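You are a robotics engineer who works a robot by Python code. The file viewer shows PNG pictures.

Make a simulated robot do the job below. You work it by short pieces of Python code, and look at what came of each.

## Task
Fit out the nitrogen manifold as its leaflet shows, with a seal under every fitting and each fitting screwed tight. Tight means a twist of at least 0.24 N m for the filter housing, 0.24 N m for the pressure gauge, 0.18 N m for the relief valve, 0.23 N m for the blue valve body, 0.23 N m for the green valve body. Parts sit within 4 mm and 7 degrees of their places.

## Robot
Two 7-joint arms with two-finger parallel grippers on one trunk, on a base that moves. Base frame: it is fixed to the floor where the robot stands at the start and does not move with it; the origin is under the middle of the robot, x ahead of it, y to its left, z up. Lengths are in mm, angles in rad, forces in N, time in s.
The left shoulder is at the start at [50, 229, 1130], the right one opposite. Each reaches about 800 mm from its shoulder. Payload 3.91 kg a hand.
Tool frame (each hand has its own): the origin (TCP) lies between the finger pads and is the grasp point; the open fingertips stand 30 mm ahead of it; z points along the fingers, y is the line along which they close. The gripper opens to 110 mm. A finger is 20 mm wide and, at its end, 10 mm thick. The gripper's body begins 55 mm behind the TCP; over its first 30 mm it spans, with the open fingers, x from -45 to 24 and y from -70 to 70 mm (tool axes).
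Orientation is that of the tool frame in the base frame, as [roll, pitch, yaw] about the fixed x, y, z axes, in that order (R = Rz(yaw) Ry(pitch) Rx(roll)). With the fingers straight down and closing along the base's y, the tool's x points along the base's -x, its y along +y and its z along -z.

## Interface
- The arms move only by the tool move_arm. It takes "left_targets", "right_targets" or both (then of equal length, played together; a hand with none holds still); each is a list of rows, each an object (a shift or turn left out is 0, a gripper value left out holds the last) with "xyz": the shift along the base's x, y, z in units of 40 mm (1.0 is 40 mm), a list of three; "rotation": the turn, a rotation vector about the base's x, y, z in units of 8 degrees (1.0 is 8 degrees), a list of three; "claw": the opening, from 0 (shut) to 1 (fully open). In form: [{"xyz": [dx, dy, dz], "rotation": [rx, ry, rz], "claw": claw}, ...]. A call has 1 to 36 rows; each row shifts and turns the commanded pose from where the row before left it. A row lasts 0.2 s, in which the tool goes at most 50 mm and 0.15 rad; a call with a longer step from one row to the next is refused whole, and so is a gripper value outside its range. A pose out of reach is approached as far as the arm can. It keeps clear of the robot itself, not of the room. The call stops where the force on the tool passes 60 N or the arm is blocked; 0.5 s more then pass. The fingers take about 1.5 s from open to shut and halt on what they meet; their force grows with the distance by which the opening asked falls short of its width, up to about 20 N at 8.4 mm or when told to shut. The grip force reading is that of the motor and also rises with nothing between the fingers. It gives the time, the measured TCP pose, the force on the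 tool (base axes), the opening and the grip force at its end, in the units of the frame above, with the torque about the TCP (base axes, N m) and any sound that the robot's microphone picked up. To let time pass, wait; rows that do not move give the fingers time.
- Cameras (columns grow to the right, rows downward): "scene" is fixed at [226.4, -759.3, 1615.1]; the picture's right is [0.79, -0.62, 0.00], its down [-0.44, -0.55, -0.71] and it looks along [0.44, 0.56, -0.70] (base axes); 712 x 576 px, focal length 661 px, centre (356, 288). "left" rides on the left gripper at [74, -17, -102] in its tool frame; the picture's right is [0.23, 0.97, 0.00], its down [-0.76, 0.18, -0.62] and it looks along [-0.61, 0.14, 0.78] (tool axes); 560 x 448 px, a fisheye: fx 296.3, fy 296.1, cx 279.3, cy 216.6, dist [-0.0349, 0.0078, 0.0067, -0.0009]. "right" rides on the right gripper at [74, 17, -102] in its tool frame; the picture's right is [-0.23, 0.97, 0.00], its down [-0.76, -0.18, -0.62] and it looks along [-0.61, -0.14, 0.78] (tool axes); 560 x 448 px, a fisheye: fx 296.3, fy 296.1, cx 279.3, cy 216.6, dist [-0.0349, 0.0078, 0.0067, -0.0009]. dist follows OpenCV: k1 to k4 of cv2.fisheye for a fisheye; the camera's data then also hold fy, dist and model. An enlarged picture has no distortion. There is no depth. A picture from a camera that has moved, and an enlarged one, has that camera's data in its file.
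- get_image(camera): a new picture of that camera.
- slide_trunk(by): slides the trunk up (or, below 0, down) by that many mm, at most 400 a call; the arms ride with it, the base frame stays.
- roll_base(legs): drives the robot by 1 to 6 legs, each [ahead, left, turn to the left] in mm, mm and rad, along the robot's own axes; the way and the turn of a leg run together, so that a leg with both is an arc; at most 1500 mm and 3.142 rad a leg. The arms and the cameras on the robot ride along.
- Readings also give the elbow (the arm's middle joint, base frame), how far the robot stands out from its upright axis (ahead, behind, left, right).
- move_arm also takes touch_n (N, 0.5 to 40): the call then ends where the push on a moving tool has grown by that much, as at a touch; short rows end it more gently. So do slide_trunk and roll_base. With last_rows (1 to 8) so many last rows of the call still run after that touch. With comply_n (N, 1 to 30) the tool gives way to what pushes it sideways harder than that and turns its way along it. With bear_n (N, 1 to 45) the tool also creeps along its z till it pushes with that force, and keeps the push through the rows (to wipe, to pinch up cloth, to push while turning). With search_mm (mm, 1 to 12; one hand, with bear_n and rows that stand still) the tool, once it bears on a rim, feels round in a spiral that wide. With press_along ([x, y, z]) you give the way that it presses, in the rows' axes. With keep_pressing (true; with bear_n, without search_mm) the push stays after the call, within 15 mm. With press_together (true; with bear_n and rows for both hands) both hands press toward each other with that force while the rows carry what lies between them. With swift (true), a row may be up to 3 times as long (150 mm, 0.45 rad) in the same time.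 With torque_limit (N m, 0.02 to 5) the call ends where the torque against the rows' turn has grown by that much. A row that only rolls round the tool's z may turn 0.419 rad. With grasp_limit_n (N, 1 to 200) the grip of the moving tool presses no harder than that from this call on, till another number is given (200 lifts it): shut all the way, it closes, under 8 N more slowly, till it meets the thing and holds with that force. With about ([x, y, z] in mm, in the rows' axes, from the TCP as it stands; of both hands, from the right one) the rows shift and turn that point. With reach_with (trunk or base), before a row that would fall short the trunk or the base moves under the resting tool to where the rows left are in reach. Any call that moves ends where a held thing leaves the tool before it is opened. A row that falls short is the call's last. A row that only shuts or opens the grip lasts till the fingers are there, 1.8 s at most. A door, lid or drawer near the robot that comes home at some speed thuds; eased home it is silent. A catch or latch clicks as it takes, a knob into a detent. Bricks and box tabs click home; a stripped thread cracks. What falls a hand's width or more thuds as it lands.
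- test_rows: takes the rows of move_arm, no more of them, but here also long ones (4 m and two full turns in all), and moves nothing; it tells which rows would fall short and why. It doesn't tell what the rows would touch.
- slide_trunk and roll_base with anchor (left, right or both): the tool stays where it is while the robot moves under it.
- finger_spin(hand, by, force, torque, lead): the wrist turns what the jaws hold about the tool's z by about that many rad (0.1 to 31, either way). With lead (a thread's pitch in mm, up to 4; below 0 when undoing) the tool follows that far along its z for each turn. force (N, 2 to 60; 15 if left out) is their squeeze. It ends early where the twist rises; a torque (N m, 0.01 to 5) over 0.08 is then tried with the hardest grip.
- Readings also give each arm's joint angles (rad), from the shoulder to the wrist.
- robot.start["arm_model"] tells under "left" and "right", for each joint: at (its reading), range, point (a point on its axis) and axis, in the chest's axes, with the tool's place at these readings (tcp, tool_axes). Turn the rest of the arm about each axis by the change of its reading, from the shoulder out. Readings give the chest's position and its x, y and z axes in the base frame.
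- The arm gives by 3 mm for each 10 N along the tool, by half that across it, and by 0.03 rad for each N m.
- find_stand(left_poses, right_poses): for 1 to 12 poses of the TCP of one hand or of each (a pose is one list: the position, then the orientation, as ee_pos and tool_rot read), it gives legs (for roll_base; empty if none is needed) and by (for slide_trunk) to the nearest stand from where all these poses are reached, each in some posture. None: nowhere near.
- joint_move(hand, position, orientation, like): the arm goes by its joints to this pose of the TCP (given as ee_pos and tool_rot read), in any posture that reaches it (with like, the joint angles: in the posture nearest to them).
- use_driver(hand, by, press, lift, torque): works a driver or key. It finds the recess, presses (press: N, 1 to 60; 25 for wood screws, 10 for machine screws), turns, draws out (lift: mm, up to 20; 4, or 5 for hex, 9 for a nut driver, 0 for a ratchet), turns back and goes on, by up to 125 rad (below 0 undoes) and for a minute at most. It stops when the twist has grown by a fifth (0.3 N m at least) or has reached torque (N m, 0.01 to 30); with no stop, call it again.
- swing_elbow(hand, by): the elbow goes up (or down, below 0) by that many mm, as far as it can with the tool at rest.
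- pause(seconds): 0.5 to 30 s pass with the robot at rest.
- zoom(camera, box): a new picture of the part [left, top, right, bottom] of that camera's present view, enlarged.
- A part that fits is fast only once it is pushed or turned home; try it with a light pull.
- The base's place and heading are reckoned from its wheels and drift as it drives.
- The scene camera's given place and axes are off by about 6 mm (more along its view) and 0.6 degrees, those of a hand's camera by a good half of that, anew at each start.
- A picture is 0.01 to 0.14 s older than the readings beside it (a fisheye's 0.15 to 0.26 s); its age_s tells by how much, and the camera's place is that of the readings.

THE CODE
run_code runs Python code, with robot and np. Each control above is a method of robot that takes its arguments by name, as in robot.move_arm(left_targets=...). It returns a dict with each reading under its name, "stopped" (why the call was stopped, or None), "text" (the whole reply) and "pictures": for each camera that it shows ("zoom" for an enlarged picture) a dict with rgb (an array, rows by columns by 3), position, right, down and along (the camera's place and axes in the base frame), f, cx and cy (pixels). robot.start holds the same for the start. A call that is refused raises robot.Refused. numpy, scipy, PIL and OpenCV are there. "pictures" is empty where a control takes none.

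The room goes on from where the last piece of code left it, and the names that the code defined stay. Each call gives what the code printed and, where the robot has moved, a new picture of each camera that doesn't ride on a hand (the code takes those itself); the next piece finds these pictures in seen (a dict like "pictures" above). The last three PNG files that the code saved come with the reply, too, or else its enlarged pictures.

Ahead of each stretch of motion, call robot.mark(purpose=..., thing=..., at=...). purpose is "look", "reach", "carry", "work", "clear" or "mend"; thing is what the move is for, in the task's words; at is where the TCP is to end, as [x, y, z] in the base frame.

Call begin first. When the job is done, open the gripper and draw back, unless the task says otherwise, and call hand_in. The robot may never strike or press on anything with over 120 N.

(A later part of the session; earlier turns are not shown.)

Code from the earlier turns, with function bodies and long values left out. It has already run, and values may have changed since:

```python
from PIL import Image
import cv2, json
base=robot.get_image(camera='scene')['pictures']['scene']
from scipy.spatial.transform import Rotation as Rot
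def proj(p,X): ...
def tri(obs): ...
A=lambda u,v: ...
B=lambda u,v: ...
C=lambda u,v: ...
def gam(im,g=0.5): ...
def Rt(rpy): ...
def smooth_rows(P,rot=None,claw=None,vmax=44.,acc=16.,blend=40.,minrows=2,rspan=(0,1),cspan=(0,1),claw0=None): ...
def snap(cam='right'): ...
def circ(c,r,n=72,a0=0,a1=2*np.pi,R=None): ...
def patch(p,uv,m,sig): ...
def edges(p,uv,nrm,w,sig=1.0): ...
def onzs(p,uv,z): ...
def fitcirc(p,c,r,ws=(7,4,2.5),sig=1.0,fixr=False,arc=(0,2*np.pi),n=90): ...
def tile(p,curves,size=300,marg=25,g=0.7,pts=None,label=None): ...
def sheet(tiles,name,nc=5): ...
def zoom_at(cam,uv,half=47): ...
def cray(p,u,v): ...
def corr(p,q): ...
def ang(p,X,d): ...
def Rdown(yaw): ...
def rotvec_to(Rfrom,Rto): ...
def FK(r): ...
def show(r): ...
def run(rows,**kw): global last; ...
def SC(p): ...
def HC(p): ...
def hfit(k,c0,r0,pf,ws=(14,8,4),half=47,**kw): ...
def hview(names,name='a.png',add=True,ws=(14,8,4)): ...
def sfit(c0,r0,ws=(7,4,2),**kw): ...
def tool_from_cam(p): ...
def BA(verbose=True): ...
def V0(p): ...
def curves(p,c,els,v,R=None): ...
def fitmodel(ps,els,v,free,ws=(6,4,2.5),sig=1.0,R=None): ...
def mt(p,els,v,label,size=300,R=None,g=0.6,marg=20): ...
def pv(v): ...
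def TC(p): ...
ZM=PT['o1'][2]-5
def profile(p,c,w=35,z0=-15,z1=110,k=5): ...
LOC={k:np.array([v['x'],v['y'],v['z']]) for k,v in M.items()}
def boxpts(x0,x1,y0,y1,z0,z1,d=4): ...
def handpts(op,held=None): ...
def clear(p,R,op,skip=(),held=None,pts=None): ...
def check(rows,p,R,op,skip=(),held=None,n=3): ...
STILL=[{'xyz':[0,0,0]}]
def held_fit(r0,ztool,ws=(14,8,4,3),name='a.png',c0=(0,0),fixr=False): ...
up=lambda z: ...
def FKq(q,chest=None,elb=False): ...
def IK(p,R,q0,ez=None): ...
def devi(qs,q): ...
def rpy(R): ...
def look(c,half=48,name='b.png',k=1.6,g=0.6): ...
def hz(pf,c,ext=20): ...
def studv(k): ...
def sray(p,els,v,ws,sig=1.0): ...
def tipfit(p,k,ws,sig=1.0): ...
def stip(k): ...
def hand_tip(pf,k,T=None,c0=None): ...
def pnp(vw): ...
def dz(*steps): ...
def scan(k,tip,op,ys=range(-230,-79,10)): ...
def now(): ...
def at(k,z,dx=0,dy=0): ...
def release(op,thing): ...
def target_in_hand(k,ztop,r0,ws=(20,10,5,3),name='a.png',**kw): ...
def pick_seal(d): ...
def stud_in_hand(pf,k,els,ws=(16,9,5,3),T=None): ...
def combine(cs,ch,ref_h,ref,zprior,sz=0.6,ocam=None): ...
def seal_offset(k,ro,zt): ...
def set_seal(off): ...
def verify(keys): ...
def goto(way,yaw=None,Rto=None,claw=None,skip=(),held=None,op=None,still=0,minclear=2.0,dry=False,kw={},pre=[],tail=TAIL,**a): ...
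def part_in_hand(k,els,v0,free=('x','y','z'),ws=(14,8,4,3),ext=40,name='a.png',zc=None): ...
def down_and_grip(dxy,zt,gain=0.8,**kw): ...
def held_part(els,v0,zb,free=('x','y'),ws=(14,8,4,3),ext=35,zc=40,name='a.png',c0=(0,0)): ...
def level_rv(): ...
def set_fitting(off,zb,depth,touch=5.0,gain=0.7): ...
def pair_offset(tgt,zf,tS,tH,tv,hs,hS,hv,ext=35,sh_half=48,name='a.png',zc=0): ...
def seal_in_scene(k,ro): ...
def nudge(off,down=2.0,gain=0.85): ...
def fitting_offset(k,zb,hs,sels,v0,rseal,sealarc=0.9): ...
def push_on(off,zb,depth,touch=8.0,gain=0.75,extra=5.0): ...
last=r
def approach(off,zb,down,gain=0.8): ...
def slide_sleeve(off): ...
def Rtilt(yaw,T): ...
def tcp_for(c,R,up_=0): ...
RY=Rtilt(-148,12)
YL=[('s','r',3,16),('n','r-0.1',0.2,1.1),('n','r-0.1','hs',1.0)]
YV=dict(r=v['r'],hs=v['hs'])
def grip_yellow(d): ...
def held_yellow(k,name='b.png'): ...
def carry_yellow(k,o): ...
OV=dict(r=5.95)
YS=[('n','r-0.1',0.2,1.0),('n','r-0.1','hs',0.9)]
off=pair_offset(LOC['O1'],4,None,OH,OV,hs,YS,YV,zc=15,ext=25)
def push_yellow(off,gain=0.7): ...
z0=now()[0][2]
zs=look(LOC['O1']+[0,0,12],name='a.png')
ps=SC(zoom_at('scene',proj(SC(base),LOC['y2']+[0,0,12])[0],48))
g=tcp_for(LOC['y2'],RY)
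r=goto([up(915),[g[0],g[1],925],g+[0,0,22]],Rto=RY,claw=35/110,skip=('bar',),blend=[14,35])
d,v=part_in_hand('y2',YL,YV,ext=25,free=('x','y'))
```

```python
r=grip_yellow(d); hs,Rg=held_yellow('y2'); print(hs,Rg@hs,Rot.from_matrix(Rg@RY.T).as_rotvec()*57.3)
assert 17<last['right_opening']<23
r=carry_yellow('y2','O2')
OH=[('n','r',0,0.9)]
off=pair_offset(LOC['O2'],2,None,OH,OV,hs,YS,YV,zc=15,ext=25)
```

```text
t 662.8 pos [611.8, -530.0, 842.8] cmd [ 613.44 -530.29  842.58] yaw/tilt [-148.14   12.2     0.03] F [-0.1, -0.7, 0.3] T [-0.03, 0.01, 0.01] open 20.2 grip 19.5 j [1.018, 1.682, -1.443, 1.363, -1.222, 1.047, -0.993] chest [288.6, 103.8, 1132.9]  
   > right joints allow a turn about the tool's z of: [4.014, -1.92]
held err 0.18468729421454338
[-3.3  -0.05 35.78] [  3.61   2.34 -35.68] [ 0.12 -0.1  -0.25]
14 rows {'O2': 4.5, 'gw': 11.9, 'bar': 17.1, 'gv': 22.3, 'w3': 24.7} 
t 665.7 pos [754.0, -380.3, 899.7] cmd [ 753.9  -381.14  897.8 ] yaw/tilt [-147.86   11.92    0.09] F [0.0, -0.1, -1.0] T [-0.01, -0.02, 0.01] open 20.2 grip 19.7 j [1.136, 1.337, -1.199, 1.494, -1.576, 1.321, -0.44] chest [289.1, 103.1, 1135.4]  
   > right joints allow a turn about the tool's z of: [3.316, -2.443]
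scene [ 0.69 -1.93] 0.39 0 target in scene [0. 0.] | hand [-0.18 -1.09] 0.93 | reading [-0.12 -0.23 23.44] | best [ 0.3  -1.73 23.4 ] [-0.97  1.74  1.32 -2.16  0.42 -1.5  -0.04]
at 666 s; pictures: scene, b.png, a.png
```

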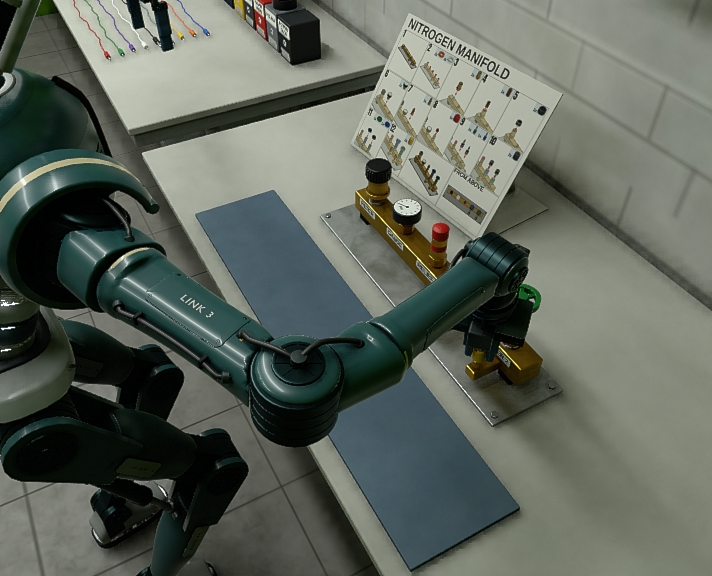

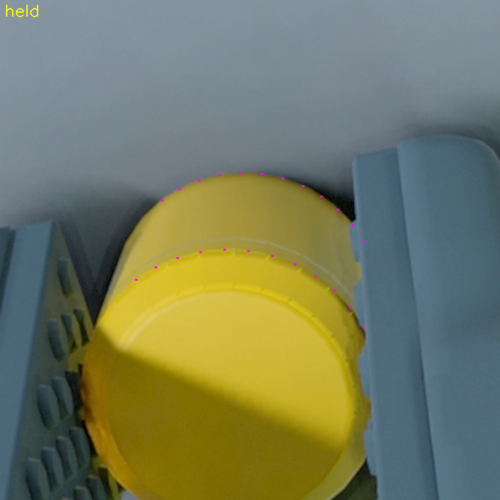

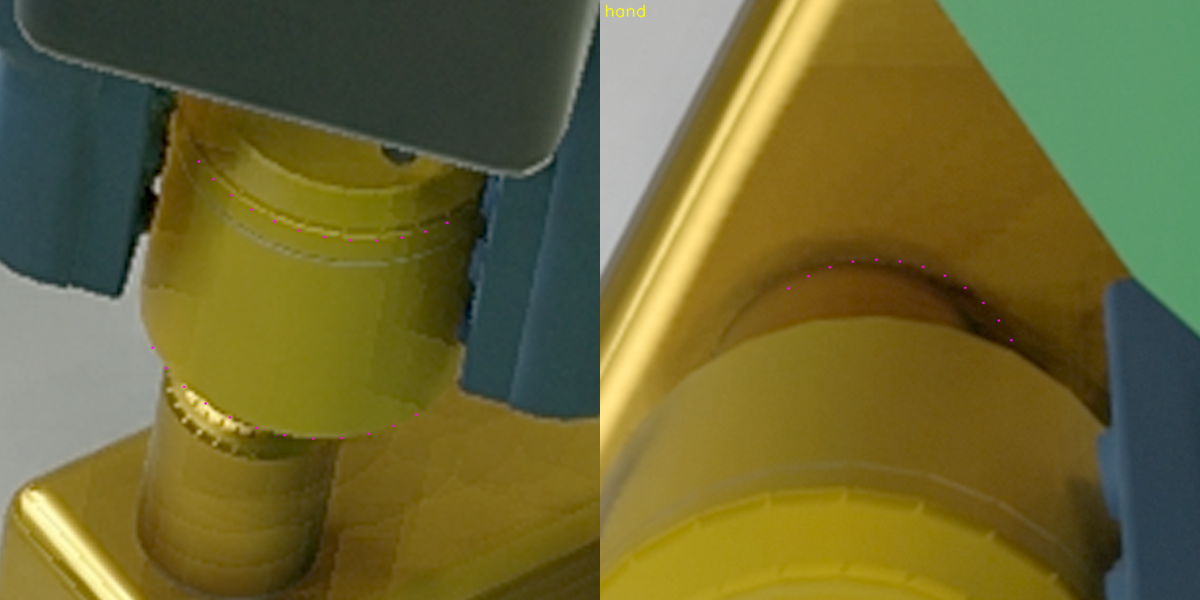

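```python
o=np.array([0.6,-2.1])*0.8
r=run([{'xyz':[-o[0]/40,-o[1]/40,-1/40]}]+dz(-2,-1.2,-0.3,0))
off=pair_offset(LOC['O2'],2,None,OH,OV,hs,YS,YV,zc=15,ext=25,name='b.png')
assert np.linalg.norm(off[:2])<1.4
z0=now()[0][2]; rest=off[2]+8.5-4; n=int(np.ceil(rest/2.2))
r=run([{'xyz':[-0.5*off[0]/40,-0.5*off[1]/40,-2/40]}]+dz(-2)+dz(*[-rest/n]*n)+STILL*2,touch_n=18.0); print(z0-now()[0][2],off[2],r.get('right_mean force'))
zs=look(LOC['O2']+[0,0,12],name='a.png')
```

```text
t 666.8 pos [753.9, -380.7, 894.4] cmd [ 753.42 -379.46  893.3 ] yaw/tilt [-147.86   11.92   -0.03] F [-0.6, 0.0, 0.4] T [0.02, 0.02, -0.01] open 20.2 grip 19.8 j [1.124, 1.337, -1.203, 1.496, -1.578, 1.306, -0.436] chest [289.2, 103.1, 1135.4]  
   > right joints allow a turn about the tool's z of: [3.316, -2.443]
scene [-0.57 -1.12] 0.58 0 target in scene [0. 0.] | hand [0.48 0.1 ] 0.81 | reading [-0.08 -0.06 18.22] | best [ 0.21 -0.34 17.18] [-0.3   0.88  0.36 -1.24  0.28 -0.28 -1.05]
t 669.8 pos [754.7, -379.0, 875.6] cmd [ 753.32 -379.29  867.62] yaw/tilt [-147.91   12.15    0.15] F [-3.0, -0.8, 14.3] T [-0.01, 0.06, 0.01] open 20.2 grip 19.7 j [1.112, 1.326, -1.251, 1.48, -1.576, 1.241, -0.443] chest [288.0, 103.5, 1139.0]  
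   > right joints allow a turn about the tool's z of: [3.316, -2.443]
   > heard: snap
18.138425653156105 17.17702699591439 [-2.99, -1.29, 15.0]
at 670 s; pictures: scene, b.png, a.png
```

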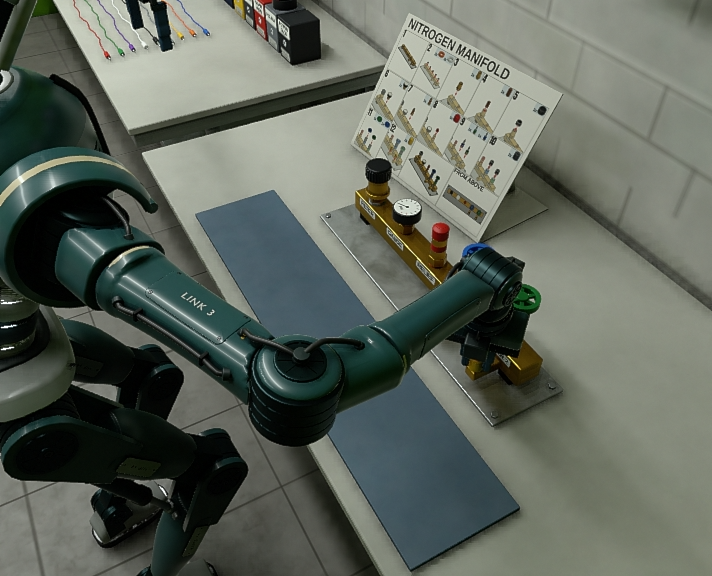

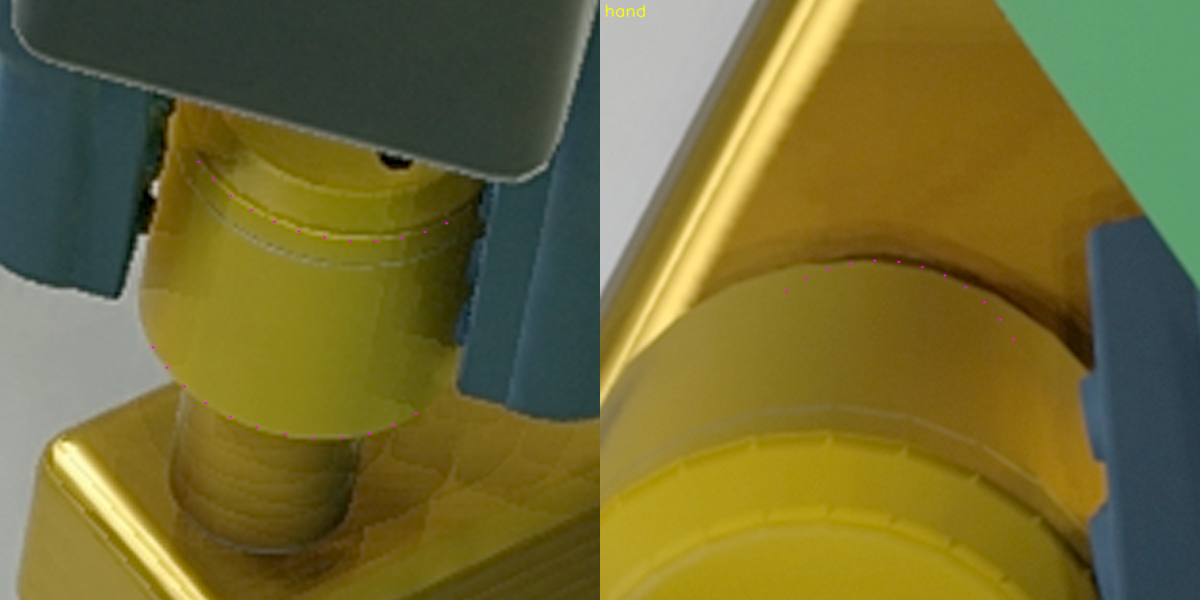

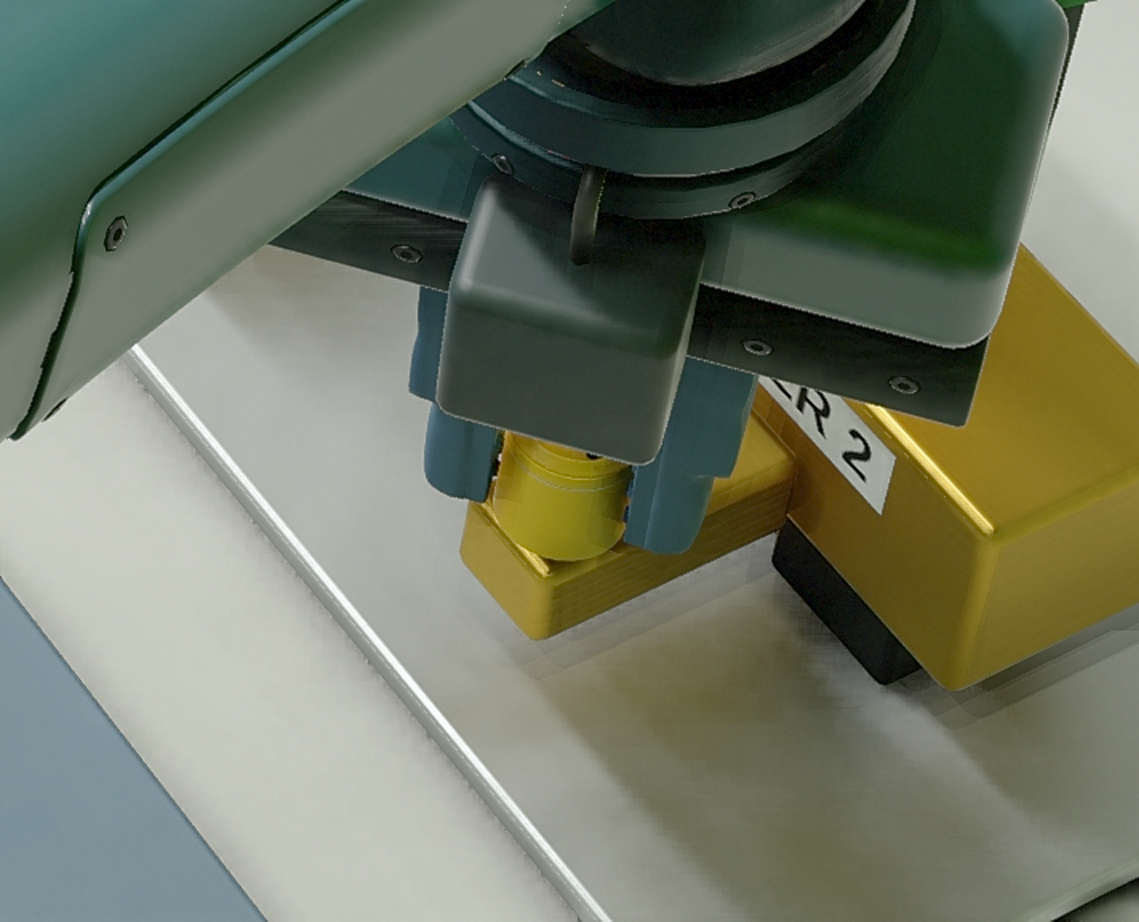

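```python
LOC['y2']=LOC['O2'].copy()
robot.mark(purpose='clear',thing='finished manifold',at=[590,-385,950])
r=run(dz(4,4)+[{'claw':34/110}])
r=goto([up(918),[690,-380,940],[590,-385,950]],yaw=-160,claw=1.0,op=34,skip=('bar',),blend=[14,40],cspan=(0.7,1),rspan=(0.45,1),tail=(0,0))
z=robot.zoom(camera='scene',box=[330,140,580,400])['pictures']['zoom']; Image.fromarray(cv2.resize(gam(z['rgb'],0.75),None,fx=1.8,fy=1.8,interpolation=cv2.INTER_CUBIC)).save('a.png')
T=[]
chk=[('hous',[('n',18.3,22.7,0.8),('n',22.9,15.5,1.3),('s',18.3,26,45)]),('cap',[('n',23.3,0.3,0.8),('f',20.6,26)]),('gauge',[('f',23,48.3)]),('rel',[('n',13,30.1,1.0),('n',13,41.9,1.0),('s',13,18,50)]),('red',[('n',13.7,0.2,0.9),('s',13.8,3,14)]),
('bv',[('n',16.3,15,1.0),('s',16.3,18,34)]),('s1',[('n',16.9,0,0.9),('s',16.9,3,20)]),('bw',[('f',25.9,18)]),('gv',[('n',16.3,15,1.0),('s',16.3,18,34)]),('s2',[('n',16.9,0,0.9),('s',16.9,3,20)]),('gw',[('f',25.9,18)]),('y1',[('n',10.4,0.2,1.0),('s',10.5,3,16)]),('y2',[('n',10.4,0.2,1.0),('s',10.5,3,16)])]
for k,els in chk:
    ps=SC(zoom_at('scene',proj(SC(base),LOC[k]+[0,0,20])[0],48)); v=fitmodel([ps],els,dict(x=LOC[k][0],y=LOC[k][1],z=LOC[k][2]),['x','y'],ws=(5,3,2)); print(k,np.array([v['x'],v['y']])-LOC[k][:2],round(v['err'],2)); T.append(mt(ps,els,v,k,size=330,marg=45))
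sheet(T,'b.png',5)
```

```text
t 670.7 pos [754.2, -378.5, 875.7] cmd [ 753.32 -379.29  875.62] yaw/tilt [-147.97   11.97   -0.38] F [0.5, -0.4, 0.0] T [0.01, 0.03, 0.01] open 34.2 grip 0.1 j [1.114, 1.328, -1.25, 1.484, -1.571, 1.25, -0.442] chest [289.7, 103.0, 1136.7]  
   > right joints allow a turn about the tool's z of: [3.316, -2.443]
10 rows {'y2': 4.3, 'O2': 8.9, 'gw': 11.5, 'gv': 19.9, 's2': 20.5} 
t 672.9 pos [589.7, -385.0, 949.7] cmd [ 590. -385.  950.] yaw/tilt [-160.     -0.34    0.44] F [0.6, -0.5, 0.3] T [0.01, -0.01, 0.01] open 109.6 grip 0.0 j [1.122, 1.792, -1.162, 2.009, -1.506, 1.508, -0.119] chest [288.3, 102.7, 1131.0]  
   > right joints allow a turn about the tool's z of: [3.142, -2.793]
hous [-0.19 -0.11] 0.34
cap [-0.53 -0.29] 0.26
gauge [0.31 0.22] 0.39
rel [0.21 0.16] 0.42
red [-0.05 -0.13] 0.37
bv [0.12 0.32] 0.4
s1 [0.7  0.36] 0.12
bw [0.08 0.05] 0.15
gv [0.23 0.09] 0.49
s2 [-1.35 -0.36] 0.24
gw [0.08 0.09] 0.16
y1 [0.84 0.82] 0.67
y2 [-0.09 -0.2 ] 0.13
at 673 s; pictures: scene, a.png, b.png
```

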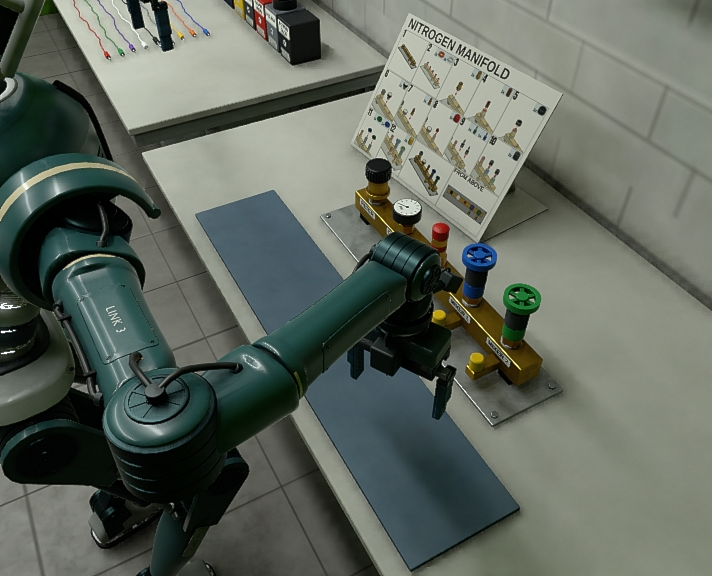

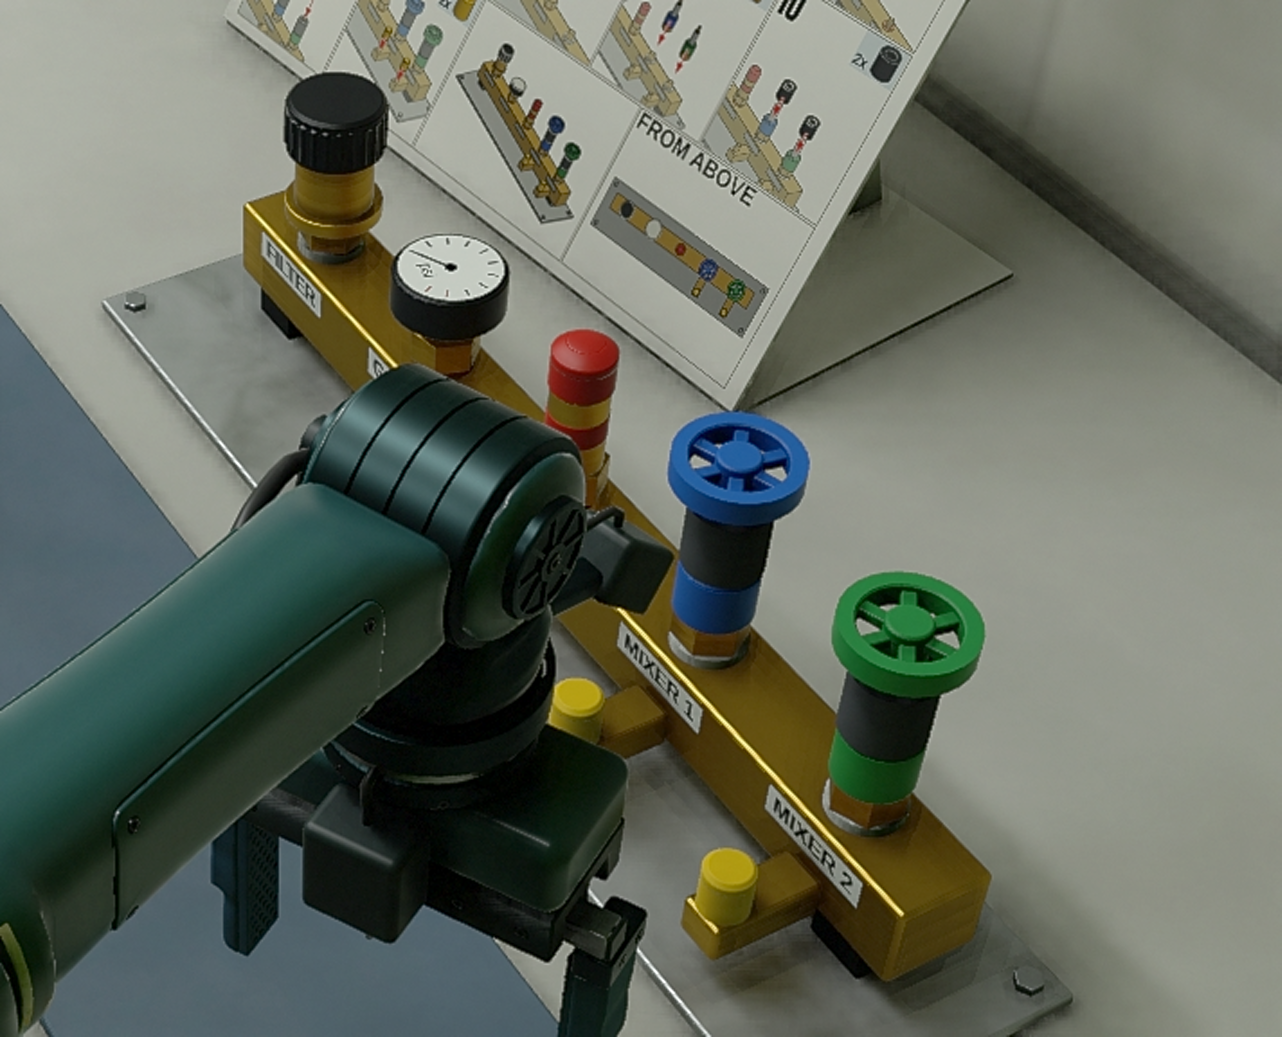

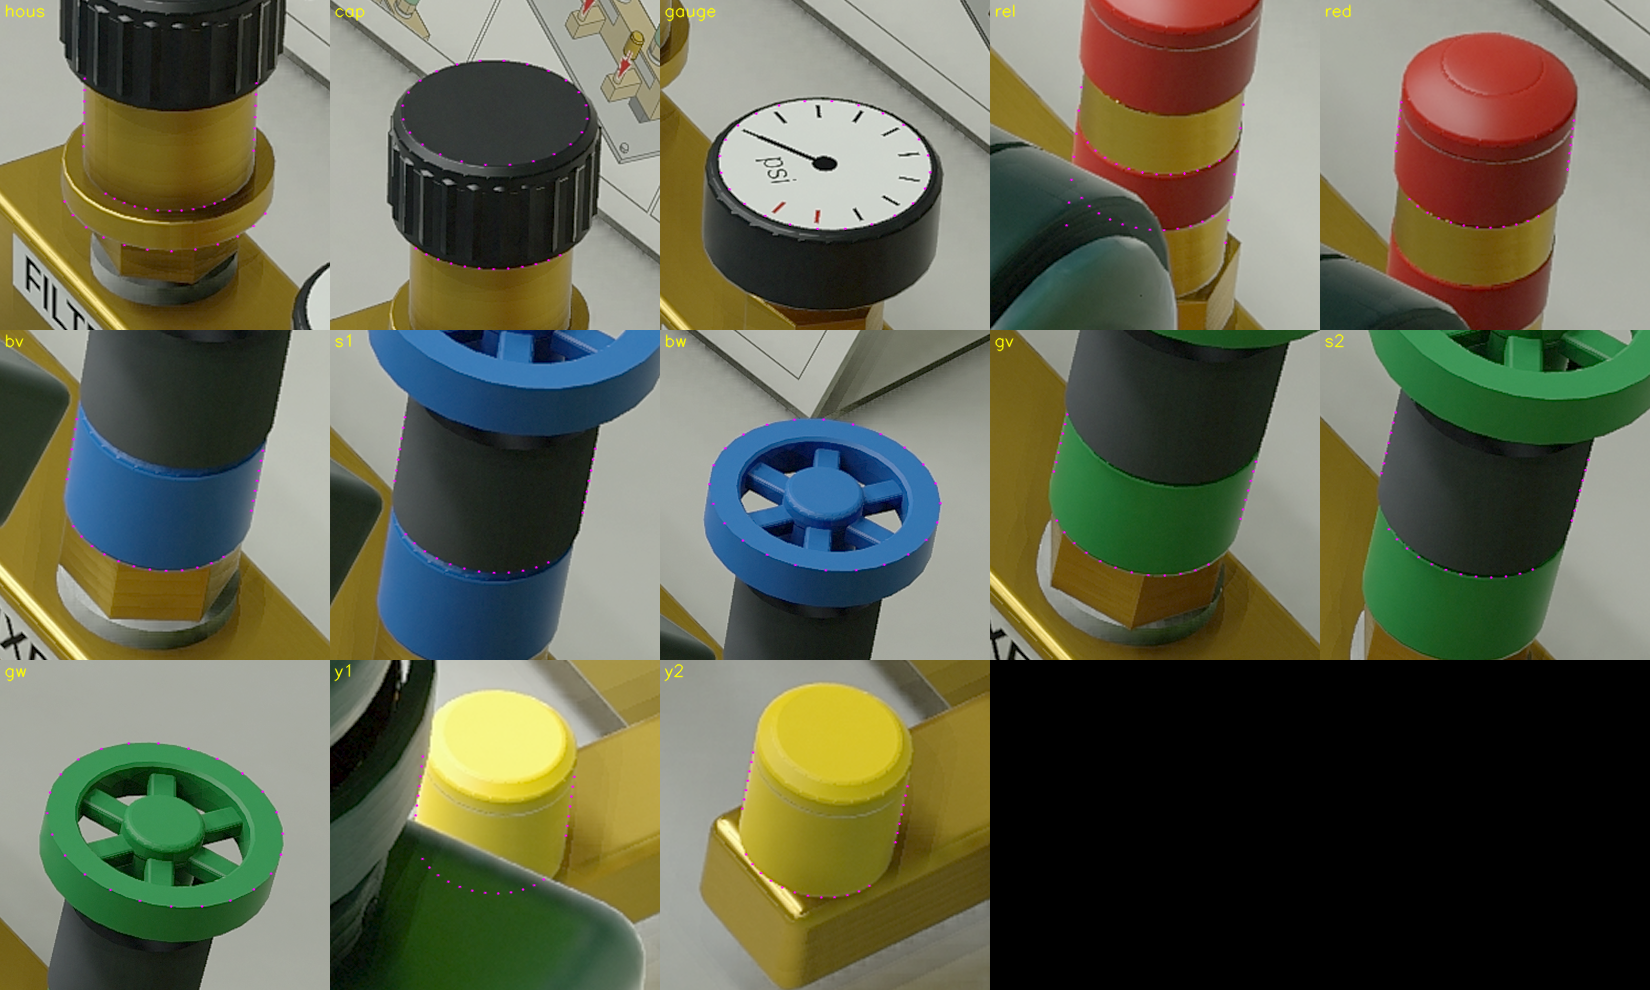

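Request:
hand_in()

```text
Handed in.
```

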